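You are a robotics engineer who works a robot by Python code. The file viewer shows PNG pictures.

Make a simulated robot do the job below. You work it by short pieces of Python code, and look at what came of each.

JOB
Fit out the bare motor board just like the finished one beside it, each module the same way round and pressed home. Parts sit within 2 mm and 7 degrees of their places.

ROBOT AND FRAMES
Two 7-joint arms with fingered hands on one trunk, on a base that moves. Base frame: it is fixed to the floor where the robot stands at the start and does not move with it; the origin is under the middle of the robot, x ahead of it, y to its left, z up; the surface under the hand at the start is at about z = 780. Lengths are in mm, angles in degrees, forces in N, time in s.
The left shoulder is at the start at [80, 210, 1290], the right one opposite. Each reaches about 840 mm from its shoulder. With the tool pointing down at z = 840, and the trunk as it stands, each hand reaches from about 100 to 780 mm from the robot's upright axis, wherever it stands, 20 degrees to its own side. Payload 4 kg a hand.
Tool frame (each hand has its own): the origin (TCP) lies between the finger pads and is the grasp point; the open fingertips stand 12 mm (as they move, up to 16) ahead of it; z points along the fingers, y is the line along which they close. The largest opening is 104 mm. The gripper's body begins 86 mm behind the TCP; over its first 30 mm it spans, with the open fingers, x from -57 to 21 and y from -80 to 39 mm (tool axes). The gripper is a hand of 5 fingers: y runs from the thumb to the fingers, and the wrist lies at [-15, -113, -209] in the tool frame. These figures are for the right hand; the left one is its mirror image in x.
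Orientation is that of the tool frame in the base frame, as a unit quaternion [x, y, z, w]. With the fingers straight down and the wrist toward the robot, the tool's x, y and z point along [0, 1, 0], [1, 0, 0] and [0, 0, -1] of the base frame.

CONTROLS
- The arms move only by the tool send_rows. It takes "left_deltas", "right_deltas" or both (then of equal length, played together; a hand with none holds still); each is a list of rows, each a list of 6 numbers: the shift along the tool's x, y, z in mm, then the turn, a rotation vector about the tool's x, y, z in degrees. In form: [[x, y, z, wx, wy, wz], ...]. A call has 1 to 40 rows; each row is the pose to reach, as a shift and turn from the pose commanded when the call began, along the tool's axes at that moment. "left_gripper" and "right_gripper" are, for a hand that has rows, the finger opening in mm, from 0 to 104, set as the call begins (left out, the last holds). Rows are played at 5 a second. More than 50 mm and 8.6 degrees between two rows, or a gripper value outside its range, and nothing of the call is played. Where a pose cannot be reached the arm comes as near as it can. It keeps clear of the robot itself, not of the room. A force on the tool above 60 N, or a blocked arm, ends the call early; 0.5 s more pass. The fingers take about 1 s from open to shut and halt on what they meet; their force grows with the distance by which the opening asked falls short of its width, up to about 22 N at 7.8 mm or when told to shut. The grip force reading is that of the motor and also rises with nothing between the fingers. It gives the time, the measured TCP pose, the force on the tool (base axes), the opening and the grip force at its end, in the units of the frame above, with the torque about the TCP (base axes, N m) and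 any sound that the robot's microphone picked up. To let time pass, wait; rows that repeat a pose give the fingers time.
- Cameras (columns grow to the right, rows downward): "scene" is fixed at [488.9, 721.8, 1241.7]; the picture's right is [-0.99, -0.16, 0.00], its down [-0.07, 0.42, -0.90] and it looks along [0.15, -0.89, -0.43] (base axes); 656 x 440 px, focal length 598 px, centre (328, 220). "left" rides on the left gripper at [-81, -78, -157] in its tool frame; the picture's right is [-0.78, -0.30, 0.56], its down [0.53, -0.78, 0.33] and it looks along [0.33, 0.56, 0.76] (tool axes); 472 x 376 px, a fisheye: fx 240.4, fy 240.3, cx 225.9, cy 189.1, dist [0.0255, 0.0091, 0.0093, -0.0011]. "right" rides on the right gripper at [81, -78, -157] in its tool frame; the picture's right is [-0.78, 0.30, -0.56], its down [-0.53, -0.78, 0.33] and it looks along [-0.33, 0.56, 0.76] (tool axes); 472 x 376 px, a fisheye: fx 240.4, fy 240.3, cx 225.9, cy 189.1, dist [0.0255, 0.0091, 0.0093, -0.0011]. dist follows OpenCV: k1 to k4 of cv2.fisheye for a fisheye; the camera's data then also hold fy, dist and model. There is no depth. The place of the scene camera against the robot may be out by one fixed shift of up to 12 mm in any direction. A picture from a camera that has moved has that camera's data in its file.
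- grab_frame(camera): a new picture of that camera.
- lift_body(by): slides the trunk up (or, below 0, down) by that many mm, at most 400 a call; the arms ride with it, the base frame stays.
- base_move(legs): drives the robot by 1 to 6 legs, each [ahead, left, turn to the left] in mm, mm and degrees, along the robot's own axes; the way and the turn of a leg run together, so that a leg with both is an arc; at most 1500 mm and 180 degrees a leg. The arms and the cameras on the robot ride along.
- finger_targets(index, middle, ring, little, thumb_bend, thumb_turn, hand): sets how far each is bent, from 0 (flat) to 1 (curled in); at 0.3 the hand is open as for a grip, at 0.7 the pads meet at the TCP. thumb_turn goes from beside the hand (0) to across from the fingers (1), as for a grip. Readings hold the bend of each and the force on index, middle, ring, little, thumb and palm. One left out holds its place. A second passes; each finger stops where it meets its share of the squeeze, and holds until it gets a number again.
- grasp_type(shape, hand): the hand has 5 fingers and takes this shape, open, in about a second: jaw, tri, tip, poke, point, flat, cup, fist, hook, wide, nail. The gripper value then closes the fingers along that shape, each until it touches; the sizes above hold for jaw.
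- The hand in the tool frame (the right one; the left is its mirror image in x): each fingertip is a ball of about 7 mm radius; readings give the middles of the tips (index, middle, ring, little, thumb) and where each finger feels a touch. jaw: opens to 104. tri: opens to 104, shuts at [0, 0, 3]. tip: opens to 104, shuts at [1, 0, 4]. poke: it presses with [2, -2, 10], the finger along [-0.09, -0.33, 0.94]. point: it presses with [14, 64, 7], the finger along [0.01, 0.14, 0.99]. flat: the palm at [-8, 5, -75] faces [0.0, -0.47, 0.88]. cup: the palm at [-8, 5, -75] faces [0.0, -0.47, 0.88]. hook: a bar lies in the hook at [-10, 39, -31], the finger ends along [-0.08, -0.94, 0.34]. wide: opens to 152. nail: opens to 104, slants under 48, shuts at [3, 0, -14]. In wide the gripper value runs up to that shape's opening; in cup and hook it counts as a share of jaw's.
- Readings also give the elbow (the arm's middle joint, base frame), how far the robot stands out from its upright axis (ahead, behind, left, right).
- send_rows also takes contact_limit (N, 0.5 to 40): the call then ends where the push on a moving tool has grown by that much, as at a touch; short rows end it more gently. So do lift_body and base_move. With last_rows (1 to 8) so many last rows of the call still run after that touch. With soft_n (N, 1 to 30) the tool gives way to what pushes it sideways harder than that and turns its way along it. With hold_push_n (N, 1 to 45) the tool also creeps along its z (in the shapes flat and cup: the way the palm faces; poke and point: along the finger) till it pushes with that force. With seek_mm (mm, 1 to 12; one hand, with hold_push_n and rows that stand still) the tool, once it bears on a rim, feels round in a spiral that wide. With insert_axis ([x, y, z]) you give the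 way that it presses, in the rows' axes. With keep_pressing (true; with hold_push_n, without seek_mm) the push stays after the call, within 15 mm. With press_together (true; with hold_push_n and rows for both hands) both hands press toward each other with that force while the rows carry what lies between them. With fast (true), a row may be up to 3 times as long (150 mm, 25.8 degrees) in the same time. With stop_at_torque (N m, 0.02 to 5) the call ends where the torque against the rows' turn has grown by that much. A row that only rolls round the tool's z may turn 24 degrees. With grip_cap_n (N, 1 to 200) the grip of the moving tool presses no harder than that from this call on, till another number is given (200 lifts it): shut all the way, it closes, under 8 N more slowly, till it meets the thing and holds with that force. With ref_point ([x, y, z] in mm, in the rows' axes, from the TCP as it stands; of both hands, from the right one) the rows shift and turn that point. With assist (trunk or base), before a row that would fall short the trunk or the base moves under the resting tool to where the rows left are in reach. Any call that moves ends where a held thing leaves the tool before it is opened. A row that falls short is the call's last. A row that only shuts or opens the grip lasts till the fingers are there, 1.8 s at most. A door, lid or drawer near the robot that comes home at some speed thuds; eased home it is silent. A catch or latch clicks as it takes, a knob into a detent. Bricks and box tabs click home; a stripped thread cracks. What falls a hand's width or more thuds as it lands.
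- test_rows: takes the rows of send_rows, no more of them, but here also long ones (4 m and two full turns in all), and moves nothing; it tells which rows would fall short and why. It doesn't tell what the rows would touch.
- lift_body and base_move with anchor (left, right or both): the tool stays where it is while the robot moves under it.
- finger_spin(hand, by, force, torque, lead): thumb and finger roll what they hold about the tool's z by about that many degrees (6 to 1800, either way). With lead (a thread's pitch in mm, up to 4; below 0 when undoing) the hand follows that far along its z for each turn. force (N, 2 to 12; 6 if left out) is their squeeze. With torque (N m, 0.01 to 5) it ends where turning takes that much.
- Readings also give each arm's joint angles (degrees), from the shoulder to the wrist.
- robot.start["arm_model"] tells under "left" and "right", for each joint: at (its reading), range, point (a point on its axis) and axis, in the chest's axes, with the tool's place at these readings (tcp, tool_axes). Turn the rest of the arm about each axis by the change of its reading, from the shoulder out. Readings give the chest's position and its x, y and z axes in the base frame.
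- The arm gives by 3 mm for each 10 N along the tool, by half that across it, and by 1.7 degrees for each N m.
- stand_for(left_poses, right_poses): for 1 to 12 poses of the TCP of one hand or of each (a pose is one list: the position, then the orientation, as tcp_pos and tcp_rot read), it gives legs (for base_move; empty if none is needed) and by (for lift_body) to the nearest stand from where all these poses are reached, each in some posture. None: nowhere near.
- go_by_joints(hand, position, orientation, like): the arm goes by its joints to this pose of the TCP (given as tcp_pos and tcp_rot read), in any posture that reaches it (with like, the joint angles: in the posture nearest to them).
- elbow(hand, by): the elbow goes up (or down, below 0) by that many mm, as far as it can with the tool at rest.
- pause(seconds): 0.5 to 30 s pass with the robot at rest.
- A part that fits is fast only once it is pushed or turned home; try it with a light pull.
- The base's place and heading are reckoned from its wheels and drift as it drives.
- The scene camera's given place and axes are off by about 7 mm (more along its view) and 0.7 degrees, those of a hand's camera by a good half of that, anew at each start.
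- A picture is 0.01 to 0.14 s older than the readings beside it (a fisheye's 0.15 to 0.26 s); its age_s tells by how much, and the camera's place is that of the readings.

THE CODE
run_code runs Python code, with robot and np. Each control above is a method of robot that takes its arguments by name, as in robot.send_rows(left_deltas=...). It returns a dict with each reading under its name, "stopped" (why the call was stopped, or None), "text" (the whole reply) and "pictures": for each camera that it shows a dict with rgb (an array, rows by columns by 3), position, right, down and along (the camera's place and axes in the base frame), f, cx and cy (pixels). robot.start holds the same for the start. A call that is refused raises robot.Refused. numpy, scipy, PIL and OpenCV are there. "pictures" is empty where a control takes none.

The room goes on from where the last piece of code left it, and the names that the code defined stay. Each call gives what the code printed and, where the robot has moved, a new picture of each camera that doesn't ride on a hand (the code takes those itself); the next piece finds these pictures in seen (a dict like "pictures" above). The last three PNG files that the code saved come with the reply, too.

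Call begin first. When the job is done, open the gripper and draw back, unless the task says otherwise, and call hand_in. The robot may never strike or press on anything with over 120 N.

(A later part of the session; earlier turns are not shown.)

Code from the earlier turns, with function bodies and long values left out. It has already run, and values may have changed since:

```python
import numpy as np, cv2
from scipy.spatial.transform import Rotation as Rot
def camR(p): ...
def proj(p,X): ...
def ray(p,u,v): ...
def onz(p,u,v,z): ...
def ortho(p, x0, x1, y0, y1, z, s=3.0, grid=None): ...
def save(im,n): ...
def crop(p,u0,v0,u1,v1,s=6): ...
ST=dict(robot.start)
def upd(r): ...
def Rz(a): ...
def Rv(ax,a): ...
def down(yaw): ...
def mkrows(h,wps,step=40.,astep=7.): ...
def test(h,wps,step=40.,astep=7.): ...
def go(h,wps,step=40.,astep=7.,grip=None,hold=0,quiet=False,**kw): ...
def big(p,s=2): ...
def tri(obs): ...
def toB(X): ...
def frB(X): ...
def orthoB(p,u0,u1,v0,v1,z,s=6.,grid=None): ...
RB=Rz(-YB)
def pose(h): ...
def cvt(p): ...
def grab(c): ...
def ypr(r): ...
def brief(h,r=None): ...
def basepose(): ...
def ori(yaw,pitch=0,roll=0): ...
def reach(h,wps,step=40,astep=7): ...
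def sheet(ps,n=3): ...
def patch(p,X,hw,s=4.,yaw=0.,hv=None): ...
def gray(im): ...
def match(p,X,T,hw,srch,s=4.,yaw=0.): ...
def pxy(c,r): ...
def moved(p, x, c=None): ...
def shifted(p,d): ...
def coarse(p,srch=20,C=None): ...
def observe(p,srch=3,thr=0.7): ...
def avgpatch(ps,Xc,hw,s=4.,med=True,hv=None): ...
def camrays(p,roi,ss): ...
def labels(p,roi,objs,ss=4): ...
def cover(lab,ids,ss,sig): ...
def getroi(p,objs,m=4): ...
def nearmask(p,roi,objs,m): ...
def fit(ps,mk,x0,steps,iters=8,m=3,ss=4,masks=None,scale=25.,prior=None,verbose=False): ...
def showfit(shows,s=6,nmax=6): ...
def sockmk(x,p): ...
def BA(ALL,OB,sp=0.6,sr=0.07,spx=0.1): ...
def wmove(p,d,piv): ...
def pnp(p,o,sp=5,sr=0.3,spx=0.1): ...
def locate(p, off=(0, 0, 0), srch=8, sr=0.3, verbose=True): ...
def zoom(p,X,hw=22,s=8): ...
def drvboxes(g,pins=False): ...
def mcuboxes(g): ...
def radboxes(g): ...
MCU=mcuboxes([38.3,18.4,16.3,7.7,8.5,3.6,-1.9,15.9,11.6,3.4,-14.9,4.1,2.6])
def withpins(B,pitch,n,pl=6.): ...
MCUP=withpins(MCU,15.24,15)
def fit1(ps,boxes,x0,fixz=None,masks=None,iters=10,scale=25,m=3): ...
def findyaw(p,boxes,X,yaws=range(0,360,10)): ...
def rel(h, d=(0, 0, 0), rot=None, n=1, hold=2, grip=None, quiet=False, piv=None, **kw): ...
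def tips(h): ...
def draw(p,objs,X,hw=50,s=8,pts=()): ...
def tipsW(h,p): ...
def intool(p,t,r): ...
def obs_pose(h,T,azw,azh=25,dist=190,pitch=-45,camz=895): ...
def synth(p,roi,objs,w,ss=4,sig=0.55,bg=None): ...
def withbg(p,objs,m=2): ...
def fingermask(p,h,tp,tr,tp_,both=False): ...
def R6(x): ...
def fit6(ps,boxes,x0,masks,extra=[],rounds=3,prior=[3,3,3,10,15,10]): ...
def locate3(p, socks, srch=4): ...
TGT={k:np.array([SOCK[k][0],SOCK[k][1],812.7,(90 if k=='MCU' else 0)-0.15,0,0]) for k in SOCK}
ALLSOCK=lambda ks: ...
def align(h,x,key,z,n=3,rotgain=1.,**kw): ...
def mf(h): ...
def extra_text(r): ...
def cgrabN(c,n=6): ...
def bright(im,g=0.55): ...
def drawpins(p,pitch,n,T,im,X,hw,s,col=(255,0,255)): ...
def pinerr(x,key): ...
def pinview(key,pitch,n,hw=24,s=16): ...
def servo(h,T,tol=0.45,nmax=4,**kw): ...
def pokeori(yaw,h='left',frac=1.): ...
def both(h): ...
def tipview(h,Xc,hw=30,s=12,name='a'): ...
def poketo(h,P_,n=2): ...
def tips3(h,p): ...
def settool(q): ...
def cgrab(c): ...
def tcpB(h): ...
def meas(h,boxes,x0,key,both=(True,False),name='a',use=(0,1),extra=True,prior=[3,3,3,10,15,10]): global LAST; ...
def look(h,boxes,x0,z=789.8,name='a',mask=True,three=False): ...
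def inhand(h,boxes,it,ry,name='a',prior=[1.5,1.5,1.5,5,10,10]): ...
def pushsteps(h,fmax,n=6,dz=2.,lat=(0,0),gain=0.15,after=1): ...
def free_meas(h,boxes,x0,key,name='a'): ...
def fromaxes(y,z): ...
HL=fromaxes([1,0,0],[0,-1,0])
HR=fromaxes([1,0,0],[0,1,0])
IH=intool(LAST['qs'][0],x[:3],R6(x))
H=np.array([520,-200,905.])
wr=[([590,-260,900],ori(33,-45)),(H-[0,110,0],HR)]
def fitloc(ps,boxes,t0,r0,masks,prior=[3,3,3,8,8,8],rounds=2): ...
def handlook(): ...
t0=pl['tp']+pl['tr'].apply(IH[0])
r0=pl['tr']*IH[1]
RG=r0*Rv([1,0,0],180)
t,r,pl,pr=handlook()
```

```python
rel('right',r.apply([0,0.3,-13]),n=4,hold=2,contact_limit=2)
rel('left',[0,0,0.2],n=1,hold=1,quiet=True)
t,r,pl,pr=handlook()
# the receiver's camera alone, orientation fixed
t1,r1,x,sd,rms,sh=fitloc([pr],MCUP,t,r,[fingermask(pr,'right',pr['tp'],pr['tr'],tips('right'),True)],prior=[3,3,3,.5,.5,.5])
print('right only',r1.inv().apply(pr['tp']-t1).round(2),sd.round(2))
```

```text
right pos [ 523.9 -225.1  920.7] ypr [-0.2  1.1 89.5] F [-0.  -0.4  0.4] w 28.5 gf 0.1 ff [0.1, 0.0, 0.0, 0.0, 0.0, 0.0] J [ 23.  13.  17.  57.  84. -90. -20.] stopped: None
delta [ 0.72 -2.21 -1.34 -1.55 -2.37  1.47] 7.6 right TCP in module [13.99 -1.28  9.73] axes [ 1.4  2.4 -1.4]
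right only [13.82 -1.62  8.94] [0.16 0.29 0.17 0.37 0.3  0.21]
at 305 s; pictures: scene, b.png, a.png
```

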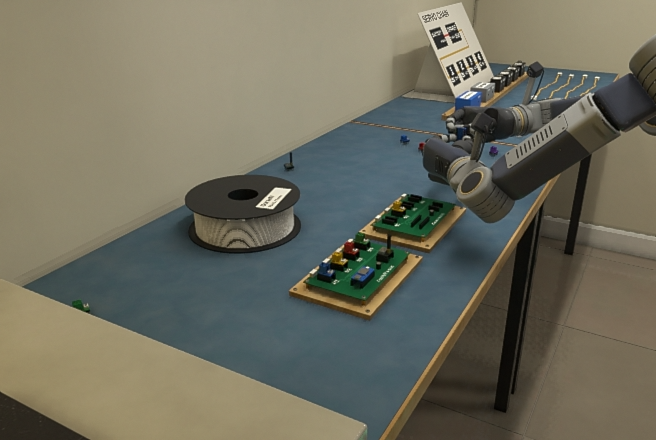

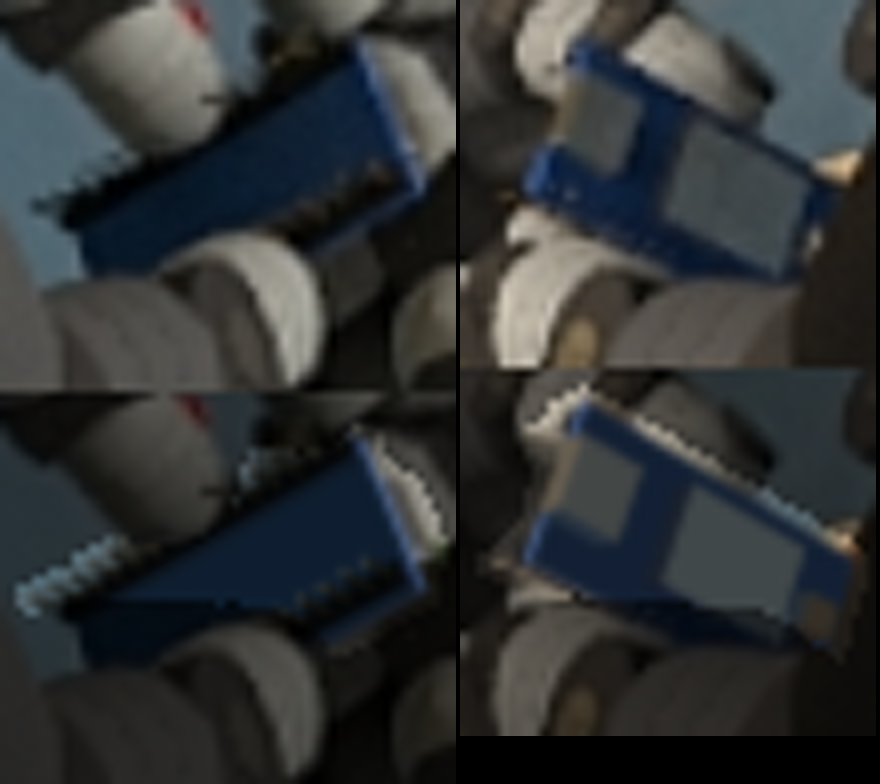

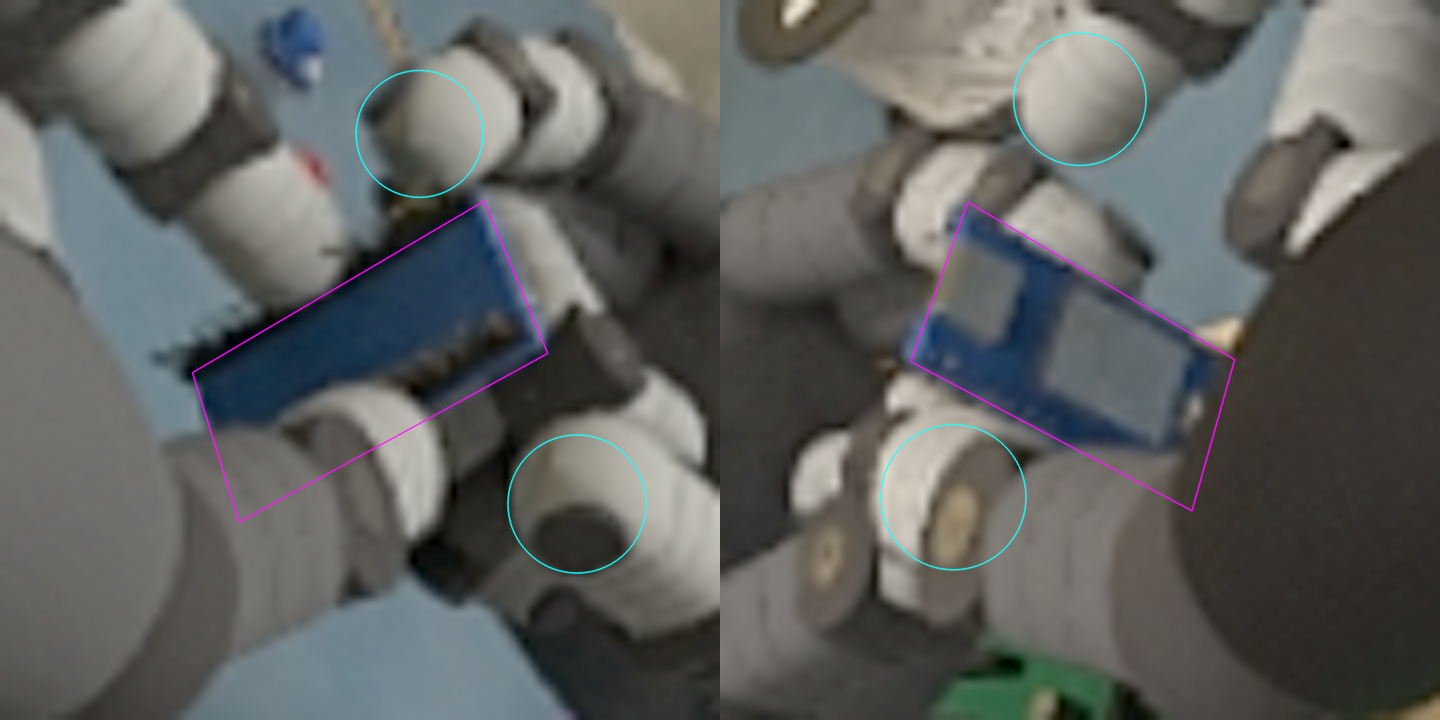

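```python
rel('right',r.apply([0.8,0.8,-8.3]),n=4,hold=2,contact_limit=2)
t,r,pl,pr=handlook()
rr=rel('right',[0,0,0],n=1,hold=8,grip=0,grip_cap_n=6); print(mf('right'),mf('left'),tips('right'),ST.get('right_touch')); brief('left')
t,r,pl,pr=handlook()
```

```text
right pos [ 519.8 -216.1  919.7] ypr [-0.2  1.1 89.5] F [-0.2  0.2 -0.4] w 28.5 gf 0.1 ff [0.0, 0.0, 0.0, 0.0, 0.0, 0.0] J [ 22.  12.  17.  59.  86. -89. -19.] stopped: None
delta [ 0.83 -1.13 -0.87 -1.37 -1.69  1.42] 8.3 right TCP in module [14.84  1.4   1.81] axes [ 1.3  1.8 -1.3]
right pos [ 519.9 -216.1  919.6] ypr [-0.2  1.1 89.5] F [-0.4  0.1  0.5] w 13.8 gf 5.6 ff [5.9, 0.1, 0.0, 0.0, 5.9, 0.1] J [ 22.  12.  17.  59.  86. -89. -19.] stopped: None
[-0.1  0.1 -0.1] [ 0.  -0.   0.3] [[  0.6  15.8   4.3]
 [  0.  -13.3   2.9]] [[1.1, 9.8, 3.3], None, None, None, [-0.4, -7.6, 3.0]]
left pos [ 521.5 -202.1  904.1] ypr [  0.2   0.  -90. ] F [-0.   0.9  0.8] w 11.6 gf 4.5 ff [4.9, 0.1, 0.0, 0.0, 4.9, 0.1] J [-71.  46. 120.  53.  51. -69. -49.] stopped: None
delta [ 0.73 -1.54 -0.86  0.72 -0.01  3.26] 6.8 right TCP in module [14.75  0.87  1.75] axes [-0.8  0.1 -3.1]
at 309 s; pictures: scene, b.png, a.png
```

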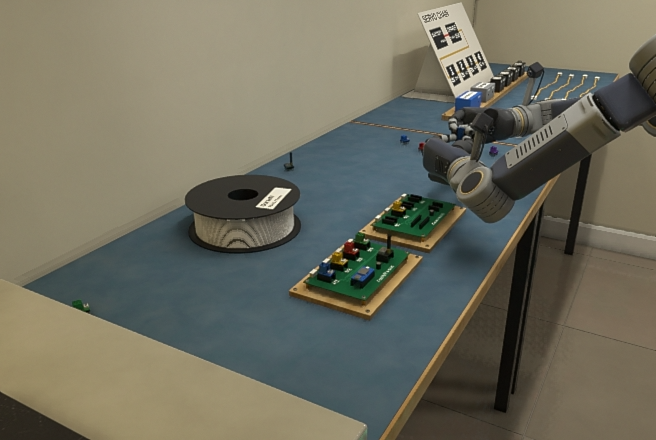

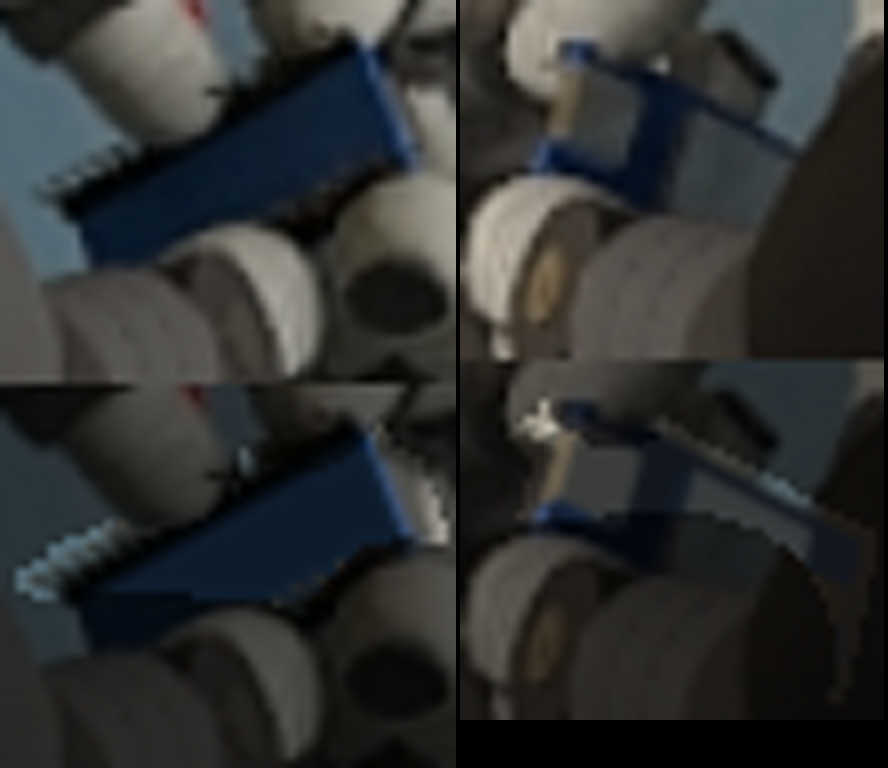

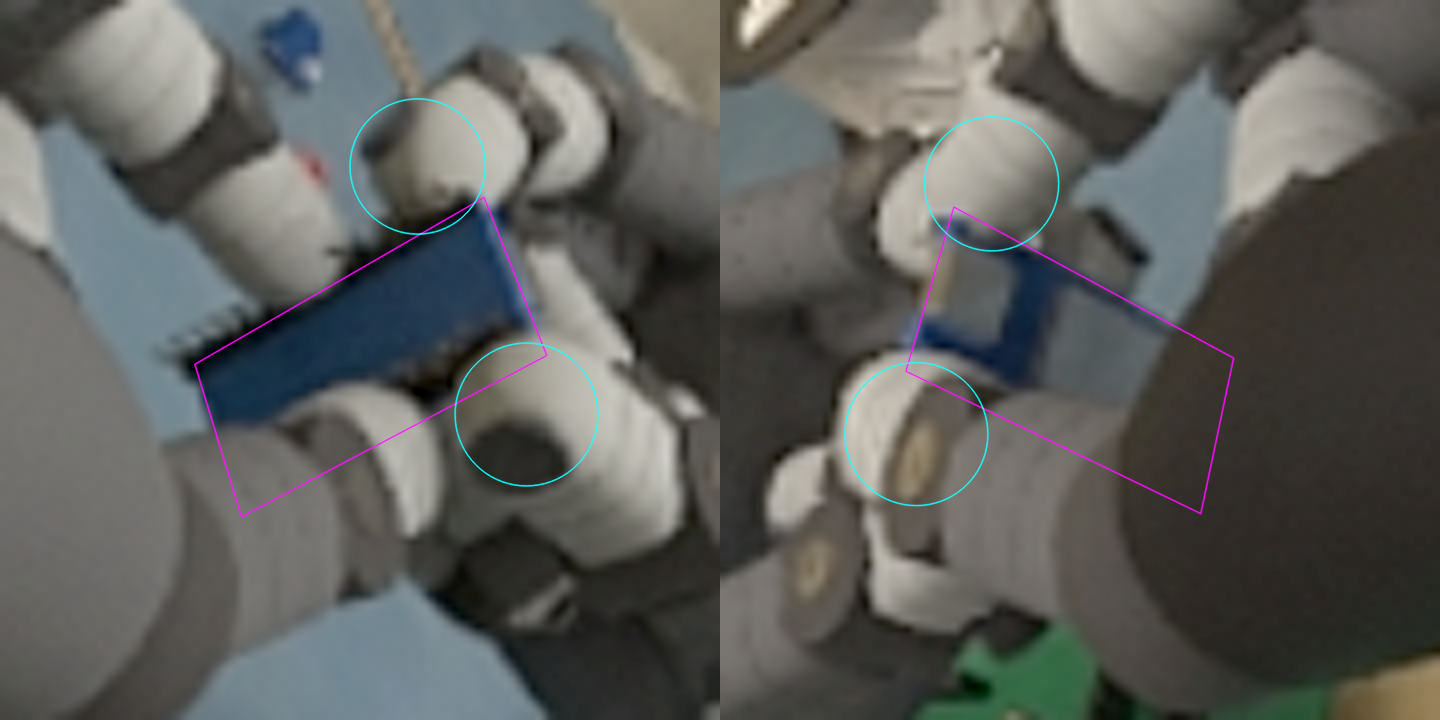

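```python
rr=rel('left',[0,0,0],n=1,hold=4,grip=24); brief('right'); print(ST.get('right_touch'))
rr=rel('left',[0,35,0],n=5,hold=2); brief('right')
pl=cgrab('left'); pr=cgrab('right')
ms=[fingermask(pl,'right',pr['tp'],pr['tr'],tips('right'),False),fingermask(pr,'right',pr['tp'],pr['tr'],tips('right'),True)]
t,r,x,sd,rms,sh=fitloc([pl,pr],MCUP,t,r,ms); IH=intool(pr,t,r); print(x.round(2),IH[0].round(2))
save(np.hstack([bright(draw(q,[(MCU[:1],t,r)],t,45,8,tipsW('right',pr)),.7) for q in(pl,pr)]),'a')
```

```text
left pos [ 521.5 -202.1  904.1] ypr [  0.2   0.  -90. ] F [-0.1  0.8 -0.6] w 23.0 gf 0.0 ff [0.1, 0.0, 0.1, 0.0, 0.0, 0.0] J [-71.  46. 120.  53.  51. -69. -49.] stopped: None
right pos [ 520.  -216.2  919.7] ypr [-0.2  1.1 89.5] F [-0.2 -0.4  0.4] w 13.9 gf 6.2 ff [6.5, 0.0, 0.0, 0.0, 6.4, 0.0] J [ 22.  12.  17.  59.  86. -89. -19.] stopped: None
[[0.7, 11.0, 3.2], None, None, None, [1.3, -7.8, 2.8]]
left pos [ 521.4 -167.2  903.7] ypr [  0.2   0.  -90. ] F [0.5 0.9 0.6] w 23.0 gf 0.0 ff [0.1, 0.1, 0.1, 0.0, 0.0, 0.1] J [-70.  44. 119.  57.  51. -73. -45.] stopped: None
right pos [ 519.9 -216.3  919.7] ypr [-0.2  1.1 89.5] F [-0.4  0.6 -0.4] w 13.9 gf 6.4 ff [6.4, 0.0, 0.0, 0.1, 6.5, 0.0] J [ 22.  12.  17.  59.  86. -89. -19.] stopped: None
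[ 0.38  0.14  0.49  2.25 -1.08 -1.12] [-14.21   1.93   2.11]
at 313 s; pictures: scene, a.png
```

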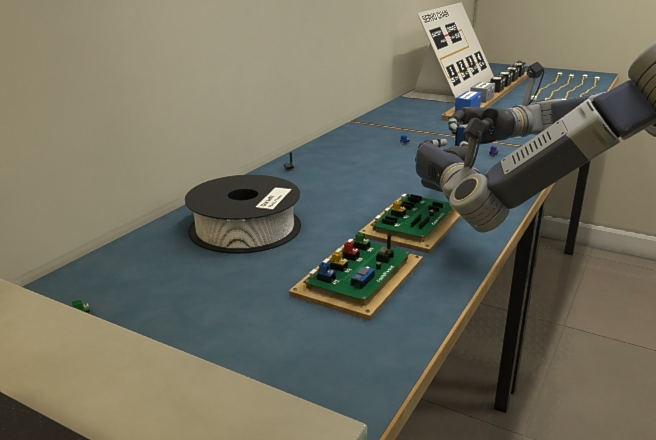

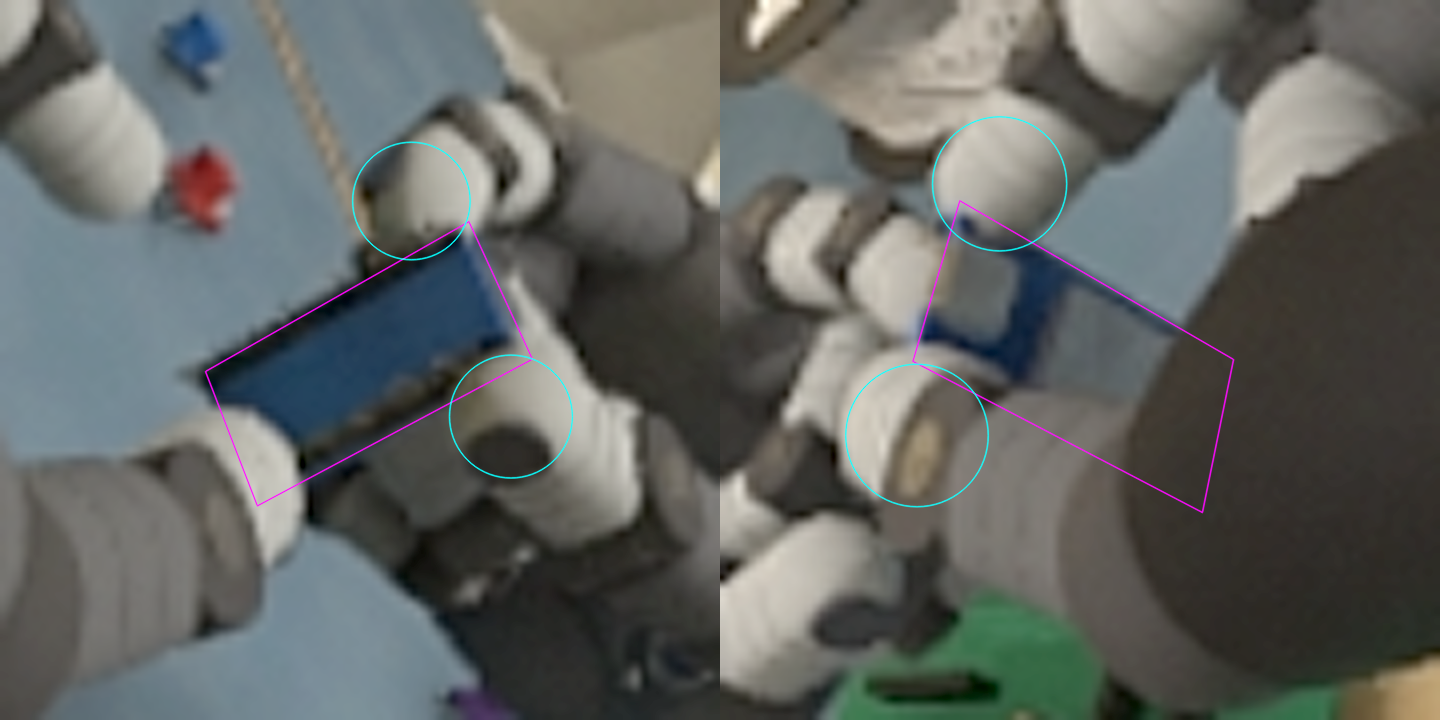

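```python
go('left',[([520,-100,930],HL),([500,60,960],ori(-10))],step=30,astep=6)
go('right',[([520,-205,880],ori(0,0,45)),([520,-195,830],ori(0))],step=15,astep=4,hold=3)
print(ST.get('right_touch'))
pl=cgrab('left'); pr=cgrab('right')
ms=[fingermask(pl,'right',pr['tp'],pr['tr'],tips('right'),False),fingermask(pr,'right',pr['tp'],pr['tr'],tips('right'),True)]
t,r,x,sd,rms,sh=fitloc([pl,pr],MCUP,pr['tp']+pr['tr'].apply(IH[0]),pr['tr']*IH[1],ms); print(x.round(2),t.round(1),r.as_euler('ZYX',degrees=True).round(1))
save(np.hstack([bright(draw(q,[(MCU[:1],t,r)],t,40,9,tipsW('right',pr)),.7) for q in(pl,pr)]),'a')
```

```text
left pos [499.7  61.4 960.2] ypr [-10.   -0.1  -0.1] F [-0.3 -0.3 -0.2] w 23.0 gf 0.1 ff [0.0, 0.0, 0.1, 0.0, 0.0, 0.1] J [-83.  32.  83. 112. -21. -78. -22.] stopped: None
right pos [ 521.  -194.6  830.5] ypr [-0.3  0.1 -0.1] F [-0.6 -0.9 -0.7] w 13.9 gf 5.4 ff [6.4, 0.1, 0.1, 0.0, 6.4, 0.0] J [  0.  -0.  -6.  95.  -5. -58.   8.] stopped: None
[[0.8, 11.1, 4.8], None, None, None, [0.9, -7.7, 2.7]]
[-1.76  2.64  2.71  3.14 -6.67  1.66] [ 520.3 -205.4  829.1] [92.9 -7.9  6.2]
at 322 s; pictures: scene, a.png
```

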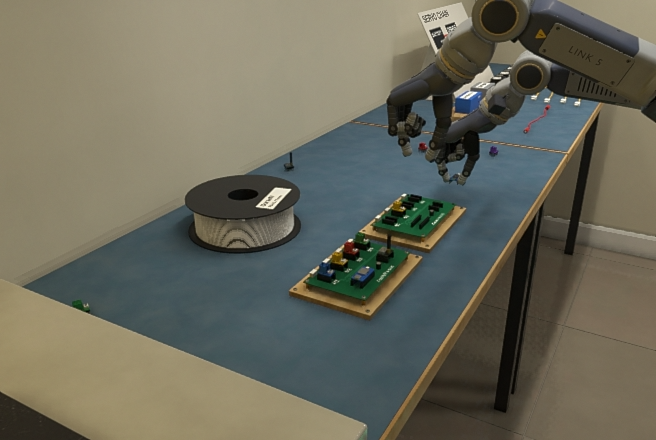

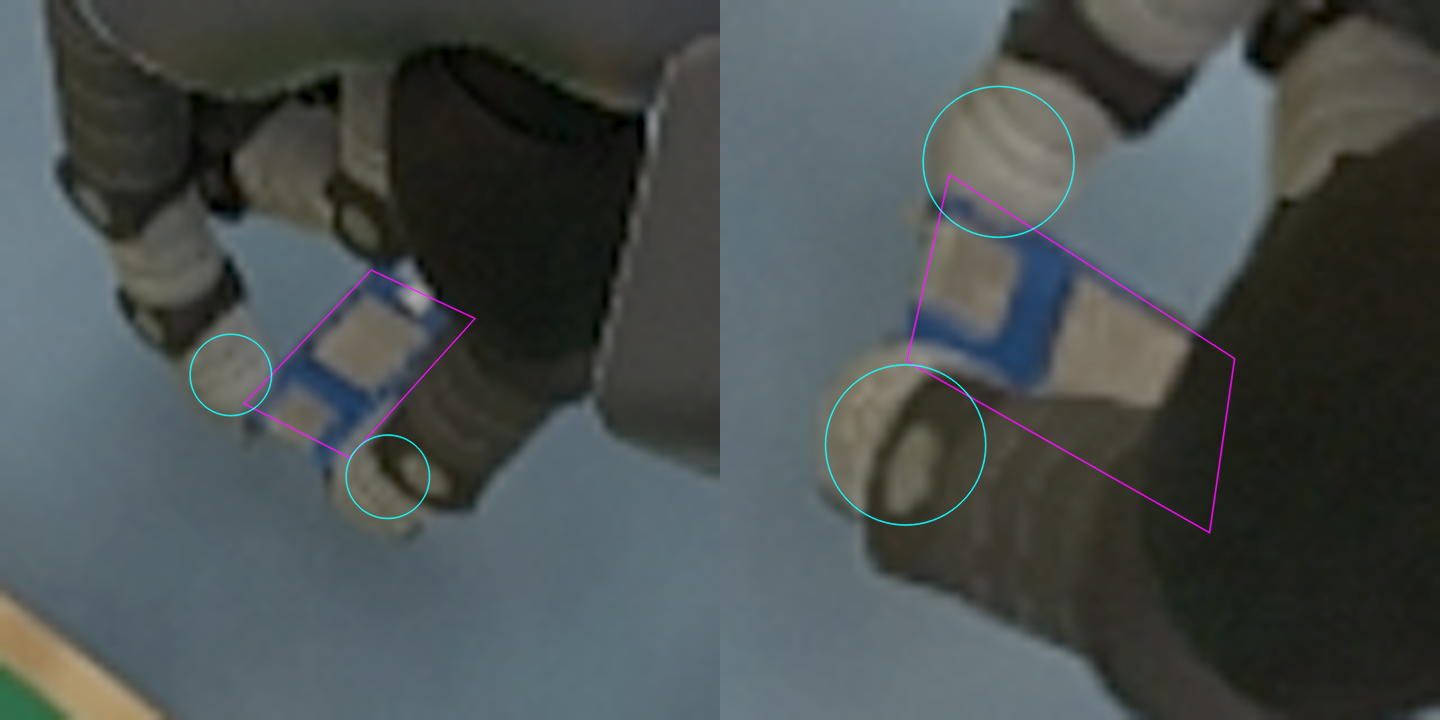

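```python
rel('right',[0,0,-30],n=5,hold=1)
rr=rel('right',[0,0,-12],n=10,hold=1,contact_limit=1.5); print(mf('right'),ST.get('right_touch'))
rr=rel('right',[0,0,0],n=1,hold=4,grip=28)
rel('right',[0,0,30],n=4,hold=2)
x,it,p=look('right',MCUP,[521,-209,90])
```

```text
right pos [ 518.1 -196.3  801.2] ypr [-0.3  0.1 -0.1] F [-0.3  1.   0.1] w 13.9 gf 5.9 ff [6.3, 0.1, 0.1, 0.1, 6.4, 0.0] J [  0.  -1.  -6.  91.  -5. -53.   8.] stopped: None
right pos [ 520.8 -193.8  791.8] ypr [-0.3  0.1 -0.1] F [-0.1  0.2 -0.2] w 14.5 gf 5.6 ff [6.7, 0.0, 0.1, 0.0, 6.6, 0.0] J [  0.  -1.  -6.  89.  -5. -51.   8.] stopped: stopped in row 9 (right hand): the force on the tool changed by as much as was asked; the commanded pose now lies on the row's line, as far along as the tool got
[ 0.3 -0.1 -0. ] [[0.4, 11.0, 3.7], None, None, None, [0.8, -8.1, 3.2]]
right pos [ 520.9 -193.8  791.7] ypr [-0.3  0.1 -0.1] F [ 0.6 -0.1  0.4] w 27.0 gf 0.1 ff [0.0, 0.1, 0.1, 0.0, 0.0, 0.1] J [  0.  -1.  -6.  89.  -5. -51.   8.] stopped: None
right pos [ 521.6 -193.7  822.6] ypr [-0.3  0.1 -0.1] F [-0.9  0.6  0.6] w 27.0 gf 0.0 ff [0.1, 0.0, 0.0, 0.0, 0.0, 0.0] J [  0.  -0.  -6.  94.  -5. -57.   8.] stopped: None
module [ 521.4  -209.1    89.95] rms 4.9 in tool [-14.83   0.7   31.96] rel yaw 90.1
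at 329 s; pictures: scene, a.png
```

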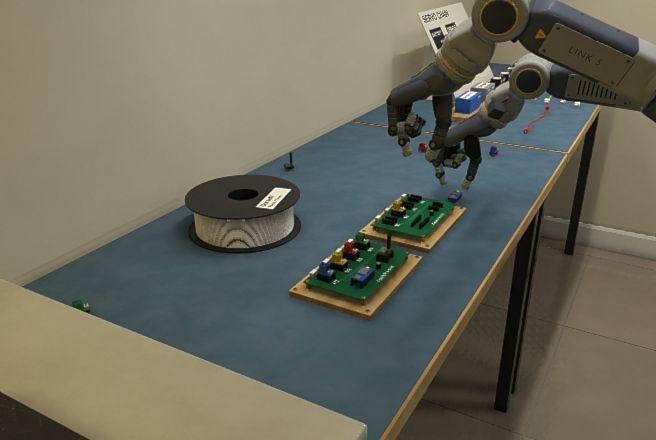

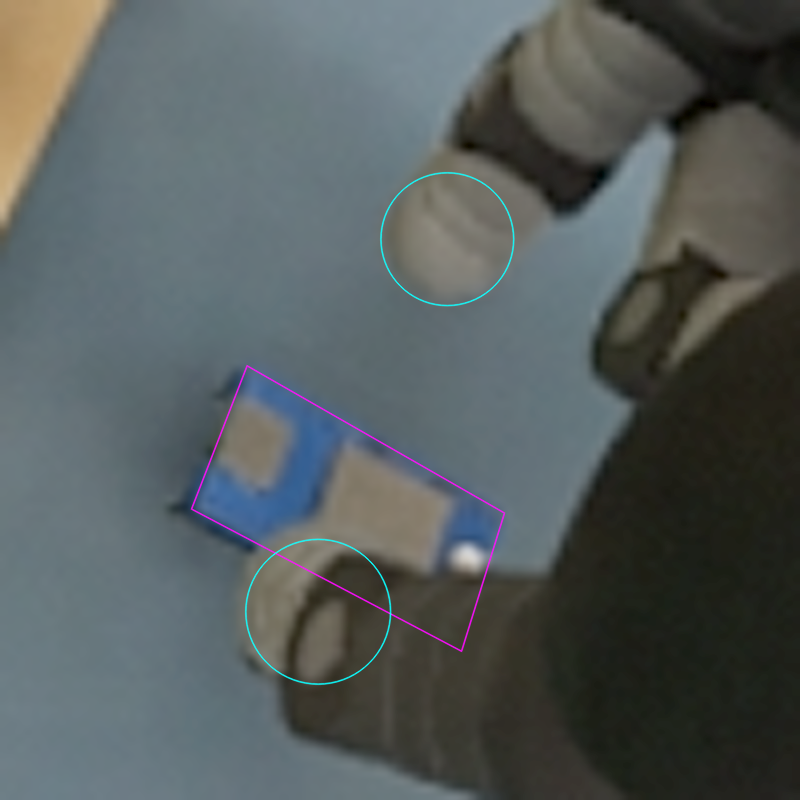

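```python
go('right',[([521,-200,900],ori(0)),([520,-400,950],ori(10,-20))],grip=12)
r=upd(robot.grasp_type(shape='tri',hand='left'))
wps=[([521,-100,930],ori(-5)),([521,-209,880],ori(0)),([521,-209,822],ori(0))]
print(reach('left',wps+[([521,-209,791],ori(0))])[1][:200])
go('left',wps,grip=30,hold=4)
x,it,p=look('left',MCUP,x,three=True)
d=p['tr'].apply(it-[-0.3,-0.3,14]); print(d)
rel('left',d,Rz(x[2]-90-ypr(p['tr'])[0]),n=2,hold=3)
x,it,p=look('left',MCUP,x,three=True)
```

```text
right pos [ 521.2 -400.7  951.1] ypr [ 10.2 -20.    0. ] F [-0.7  0.6  0.2] w 11.6 gf 0.1 ff [0.0, 0.0, 0.0, 0.1, 0.1, 0.1] J [ 28.   8.  18. 101.  44. -75. -55.] stopped: None
every row is in reach
left fingertips at the last pose, as now bent (base frame): [[465.0, -408.0, 788.0], [469.0, -391.0, 787.0], [416.0, -354.0, 846.0], [418.0, -343.0, 853.0], [359.0, -359.0, 789.0
left pos [ 523.4 -209.4  821.7] ypr [-0.5  0.   0. ] F [ 0.4 -0.2  0.1] w 30.0 gf 0.2 ff [0.1, 0.0, 0.0, 0.0, 0.0, 0.1] J [-78.  48.  64.  47. -70. -48.  48.] stopped: None
module [ 522.33 -209.37   90.08] rms 5.1 in tool [ 0.74 -0.57 33.03] rel yaw 90.3
[ -0.22855434   0.99505586 -19.03423543]
left pos [ 523.4 -208.3  802.9] ypr [ 0.2 -0.1  0.1] F [0.3 0.6 0. ] w 30.0 gf 0.2 ff [0.0, 0.0, 0.0, 0.0, 0.0, 0.0] J [-76.  47.  63.  43. -72. -47.  52.] stopped: None
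module [ 520.81 -207.67   89.89] rms 5.0 in tool [-0.25 -1.33 13.94] rel yaw 89.7
at 337 s; pictures: scene, a.png
```

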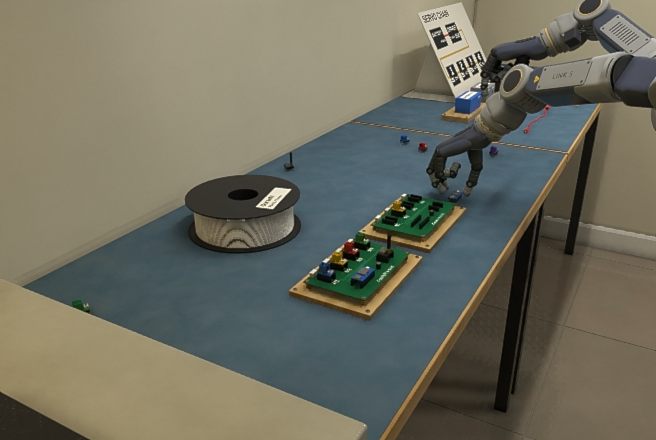

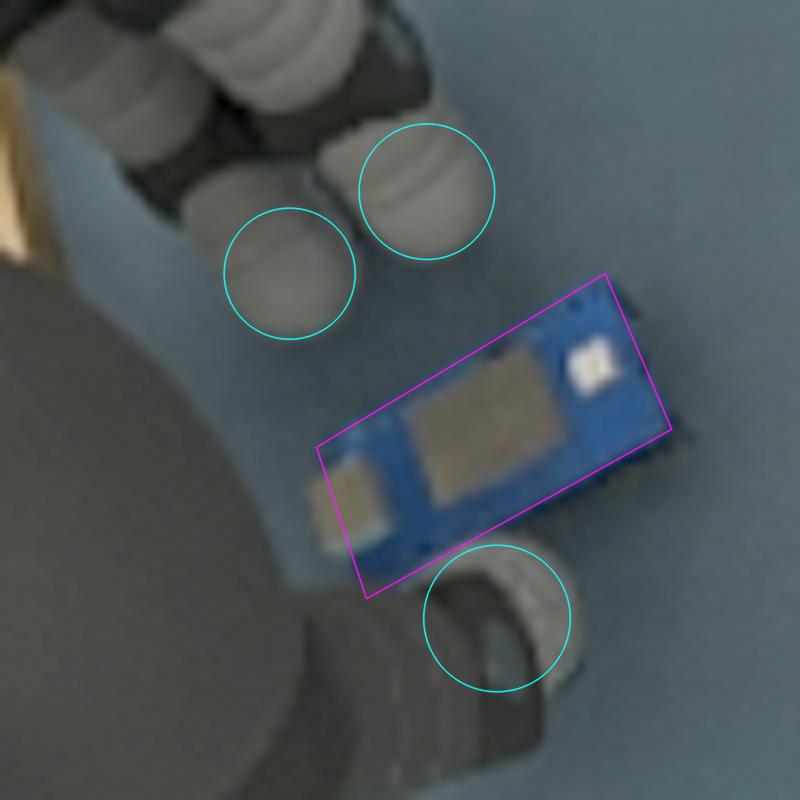

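```python
d=p['tr'].apply(it-[-0.3,-0.3,it[2]])
rel('left',d*0.8+[0,0,-5],n=1,hold=1)
r=rel('left',[0,0,-10],n=8,hold=1,contact_limit=2); print(mf('left'),ST.get('left_touch'))
r=rel('left',[0,0,0],n=1,hold=8,grip=0,grip_cap_n=6); print(mf('left'),ST['left_fingertips'],ST.get('left_touch'))
x,it,p=look('left',MCUP,x,three=True,name='b'); PG=p
r=rel('left',[0,0,15],n=3,hold=3); print(ST.get('left_touch'))
p=cgrab('left')
save(np.hstack([bright(zoom(q,q['tp'],35,9),.7) for q in(PG,p)]),'a')
if ST['left_width']>10:
    go('left',[([521,-208,850],ori(0)),([523,-26,848],ori(0))],step=15,hold=2)
```

```text
left pos [ 521.3 -208.5  797.7] ypr [0.2 0.  0. ] F [ 0.7  0.2 -0.9] w 30.0 gf 0.1 ff [0.1, 0.0, 0.0, 0.0, 0.0, 0.0] J [-76.  47.  63.  42. -73. -46.  53.] stopped: None
left pos [ 519.9 -208.3  792.2] ypr [0.2 0.  0. ] F [ 1.1 -0.7 -0.3] w 29.9 gf 0.0 ff [0.1, 0.1, 0.0, 0.0, 0.0, 0.0] J [-76.  47.  64.  41. -75. -45.  54.] stopped: stopped in row 7 (left hand): the force on the tool changed by as much as was asked; the commanded pose now lies on the row's line, as far along as the tool got
[ 0.3  0.  -0.1] [[-0.8, 7.8, 5.3], None, None, None, [-1.1, -7.2, 3.8]]
left pos [ 520.4 -208.3  792.3] ypr [0.2 0.  0. ] F [-0.1 -0.  -1. ] w 13.7 gf 5.6 ff [3.0, 3.0, 0.1, 0.0, 5.9, 0.0] J [-76.  47.  64.  41. -75. -45.  54.] stopped: None
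[ 0.1  0.  -0. ] [[-8.7, 13.7, 3.9], [7.7, 13.4, 3.7], [24.7, -5.0, -64.6], [37.1, -6.2, -69.9], [0.5, -15.6, 3.4]] [[-8.8, 8.6, 3.3], [8.4, 8.9, 3.8], None, None, [-0.6, -9.1, 2.7]]
module [ 521.87 -208.61   90.98] rms 5.8 in tool [-1.12 -0.4   2.79] rel yaw 90.8
left pos [ 520.6 -208.7  807.2] ypr [0.2 0.  0. ] F [-0.5  0.2 -0.1] w 13.7 gf 5.8 ff [2.9, 3.1, 0.0, 0.0, 5.9, 0.0] J [-77.  47.  65.  44. -73. -47.  51.] stopped: None
[[-8.8, 8.9, 3.5], [7.9, 8.6, 3.3], None, None, [-0.5, -9.3, 3.7]]
left pos [522.3 -26.9 849.8] ypr [ 0.2 -0.1  0.1] F [0.  0.  0.2] w 13.6 gf 5.9 ff [3.3, 2.7, 0.0, 0.1, 6.0, 0.0] J [-90.  31.  81.  86. -38. -55.  12.] stopped: None
at 347 s; pictures: scene, b.png, a.png
```

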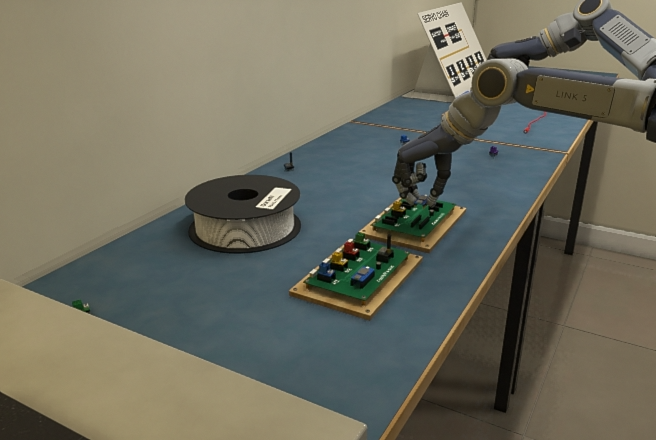

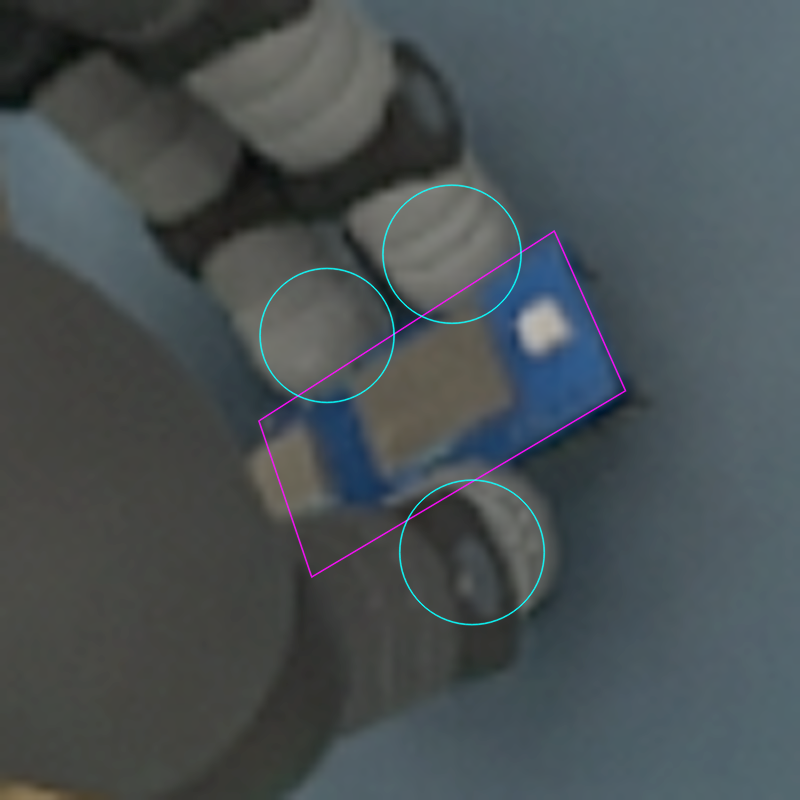

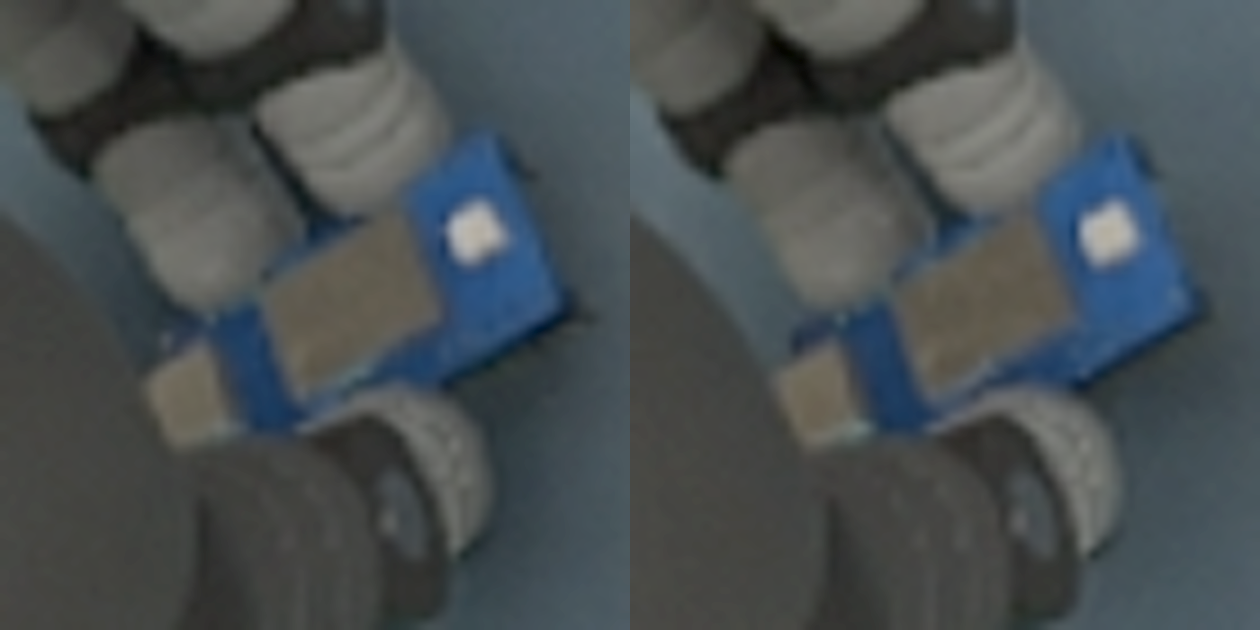

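```python
op=obs_pose('right',[523,-26],66,azh=18,dist=195)
go('right',[(op[0]+[-10,-70,50],op[1]),(op[0]+[0,-10,12],op[1])],step=25,astep=6)
go('right',[op],step=10,hold=2,contact_limit=4)
p=cgrab('left'); t=p['tp']+p['tr'].apply([-1,-0.4,2.8])
x=meas('left',MCUP,[*t,91,0,0],'MCU',name='b')
x=align('left',x,'MCU',824,n=5,hold=3)
x=meas('left',MCUP,x,'MCU',name='b')
x=align('left',x,'MCU',820.3,n=1,hold=3,rotgain=0.7)
x=meas('left',MCUP,x,'MCU',name='b')
```

```text
right pos [ 615.6 -142.8  850.1] ypr [ 48.  -45.2  -0.3] F [-0.5 -1.  -0.1] w 11.6 gf 0.0 ff [0.0, 0.1, 0.0, 0.1, 0.1, 0.1] J [   8.   15.    9.   55.   89.  -62. -108.] stopped: None
right pos [ 614.4 -136.8  837.8] ypr [ 48.3 -44.8   0.1] F [ 0.1 -0.7 -0.8] w 11.6 gf 0.1 ff [0.0, 0.1, 0.0, 0.0, 0.1, 0.0] J [   7.   16.    9.   53.   90.  -62. -110.] stopped: None
locate n 10 corr [ 0.55  0.03  0.63 -0.01 -0.01  0.05] err 0.05 0.15
 feats ['w4', 'M2', 'M3', 'M4', 't1', 't2', 't3', 't4', 'cap'] [ 0.89  0.05  1.77 -0.01  0.    0.02] [0.08 0.18 0.07 0.06 0.07 0.03 0.09 0.03 0.14]
module [522.11 -26.04 845.71  91.01   0.56   2.72] err [-1.27  0.03 33.01  1.16  0.56  2.72] pins [-1.75 -0.08 27.32] rms 6.6 tcp [522.55 -25.32 848.97] in tool [-0.72 -0.44  3.26]
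left pos [523.3 -24.7 828. ] ypr [-0.9 -2.5  0.6] F [-0.  -0.5 -0.2] w 12.6 gf 6.0 ff [2.8, 2.9, 0.0, 0.1, 5.6, 0.1] J [-92.  28.  82.  83. -38. -49.  16.] stopped: None
locate n 10 corr [-0.09 -0.33  0.87  0.03  0.    0.  ] err 0.04 0.13
 feats ['w4', 'M1', 'M2', 'M3', 'M4', 't1', 't2', 't3', 't4', 'cap'] [ 0.27 -0.04  1.16  0.01 -0.02  0.01] [0.1  0.29 0.06 0.09 0.1  0.03 0.16 0.13 0.13 0.14]
module [523.02 -25.73 824.49  90.61  -0.19   0.6 ] err [-0.36  0.34 11.79  0.76 -0.19  0.6 ] pins [-0.47  0.37  6.09] rms 6.7 tcp [523.54 -25.37 828.18] in tool [-0.41 -0.68  3.66]
left pos [524.  -25.4 822.5] ypr [-1.4 -3.2  0.6] F [-0.4  0.   0.6] w 12.5 gf 5.8 ff [2.4, 2.7, 0.0, 0.0, 5.8, 0.0] J [-93.  27.  82.  83. -37. -48.  16.] stopped: None
locate n 10 corr [-0.48  0.26 -0.31  0.06  0.   -0.02] err 0.08 0.13
 feats ['w4', 'M2', 'M3', 'M4', 't1', 't2', 't3', 't4', 'cap'] [ 0.22  0.05  1.27 -0.02 -0.01  0.03] [0.08 0.06 0.06 0.06 0.04 0.1  0.09 0.12 0.15]
module [522.78 -25.84 820.13  89.77   0.12   0.23] err [-0.6   0.22  7.43 -0.08  0.12  0.23] pins [-0.64  0.2   1.74] rms 6.5 tcp [523.26 -25.4  823.71] in tool [-0.49 -0.66  3.54]
at 354 s; pictures: scene, b.png
```

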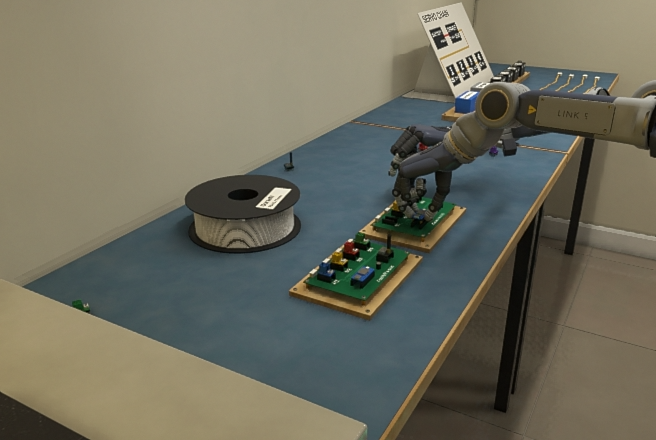

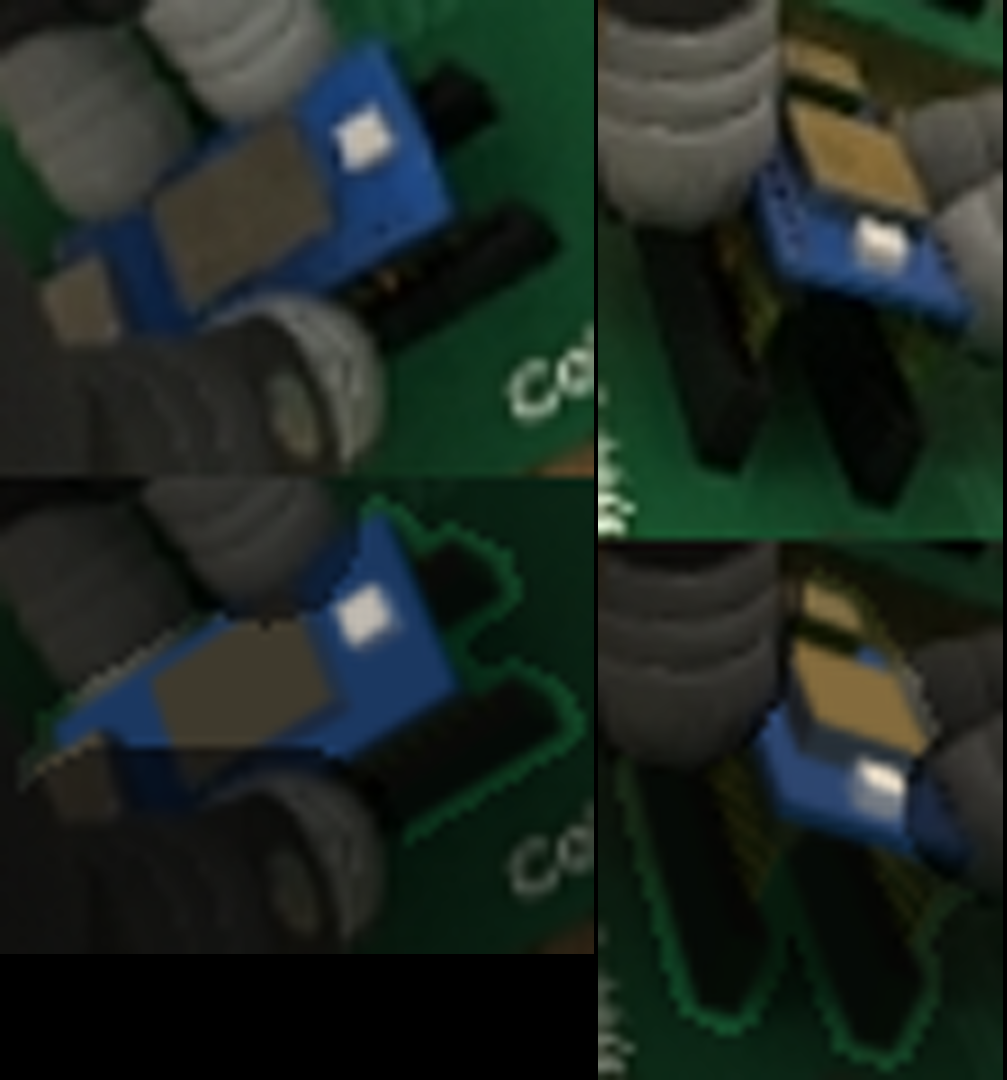

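```python
TGT['MCU'][1]=-26.22
rel('left',[0.6,-0.4,-0.7],n=1,hold=2)
x=meas('left',MCUP,x+[.6,-.4,-.7,0,0,0],'MCU',name='b')
e=pinerr(x,'MCU')
if abs(e[:2]).max()>0.3: rel('left',[-e[0]*.8,-e[1]*.8,0],n=1,hold=1)
r=rel('left',[0,0,-4],n=6,hold=1,contact_limit=2.5); print(mf('left'))
x=meas('left',MCUP,[*TGT['MCU'][:2],818,*x[3:]],'MCU',name='b')
r=rel('left',[0,0,-2],n=2,hold=3); print(mf('left'),extra_text(r))
x=meas('left',MCUP,x-[0,0,.7,0,0,0],'MCU',name='b')
```

```text
left pos [524.1 -25.3 822.5] ypr [-1.4 -3.2  0.6] F [-2.1 -0.5  0.2] w 12.1 gf 5.8 ff [2.0, 2.4, 0.0, 0.0, 6.5, 0.0] J [-93.  27.  82.  82. -37. -48.  16.] stopped: None
locate n 10 corr [-1.34 -0.73  0.4  -0.03 -0.03  0.07] err 0.06 0.24
 feats ['w4', 'M2', 'M3', 'M4', 't1', 't2', 't3', 't4', 'cap'] [ 0.29  0.05  1.23 -0.01 -0.    0.03] [0.08 0.08 0.05 0.03 0.04 0.05 0.08 0.13 0.05]
module [523.58 -26.08 820.13  89.66  -0.6    3.43] err [ 0.2   0.14  7.43 -0.19 -0.6   3.43] pins [-0.41  0.25  1.75] rms 6.3 tcp [524.46 -25.72 823.35] in tool [-0.42 -1.05  3.17]
left pos [524.2 -25.3 822.5] ypr [-1.4 -3.2  0.6] F [-2.2  0.   0.1] w 12.1 gf 6.2 ff [2.0, 2.4, 0.0, 0.0, 6.7, 0.0] J [-93.  27.  82.  82. -37. -48.  16.] stopped: None
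left pos [525.  -27.1 820.3] ypr [-1.4 -3.2  0.6] F [-1.9 -0.3  0.1] w 12.0 gf 5.8 ff [2.1, 2.6, 0.0, 0.0, 6.7, 0.1] J [-92.  27.  82.  82. -37. -48.  16.] stopped: stopped in row 6 (left hand): the force on the tool changed by as much as was asked; the commanded pose now lies on the row's line, as far along as the tool got
[-2.3 -0.4 -0. ]
locate n 10 corr [ 0.54  1.12  1.86  0.06  0.02 -0.03] err 0.07 0.22
 feats ['w3', 'w4', 'M2', 'M3', 'M4', 't1', 't2', 't3', 't4', 'cap'] [ 0.19 -0.01  0.94  0.01 -0.01  0.01] [0.78 0.12 0.09 0.08 0.13 0.02 0.11 0.14 0.1  0.17]
module [523.48 -26.44 818.77  89.04  -0.03   4.4 ] err [ 0.1  -0.22  6.07 -0.81 -0.03  4.4 ] pins [-0.68 -0.2   0.4 ] rms 6.3 tcp [524.86 -26.09 821.31] in tool [-0.41 -1.52  2.46]
left pos [525.2 -24.1 819.5] ypr [-1.4 -3.2  0.6] F [-2.5  0.2  2. ] w 12.2 gf 5.8 ff [2.0, 2.6, 0.0, 0.1, 7.1, 0.0] J [-92.  27.  82.  82. -37. -47.  16.] stopped: None
[-2.1 -0.3  2.6] []
locate n 10 corr [-1.04 -0.41  0.67 -0.01 -0.    0.02] err 0.09 0.16
 feats ['w4', 'M2', 'M3', 'M4', 't1', 't2', 't3', 't4', 'cap'] [ 0.24  0.04  1.16 -0.02 -0.    0.03] [0.07 0.05 0.06 0.04 0.04 0.08 0.08 0.14 0.05]
module [523.38 -26.05 818.37  89.38   2.26   3.28] err [-0.    0.17  5.67 -0.47  2.26  3.28] pins [-0.59 -0.22 -0.  ] rms 6.0 tcp [524.8  -25.82 819.83] in tool [-0.28 -1.49  1.38]
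at 358 s; pictures: scene, b.png
```

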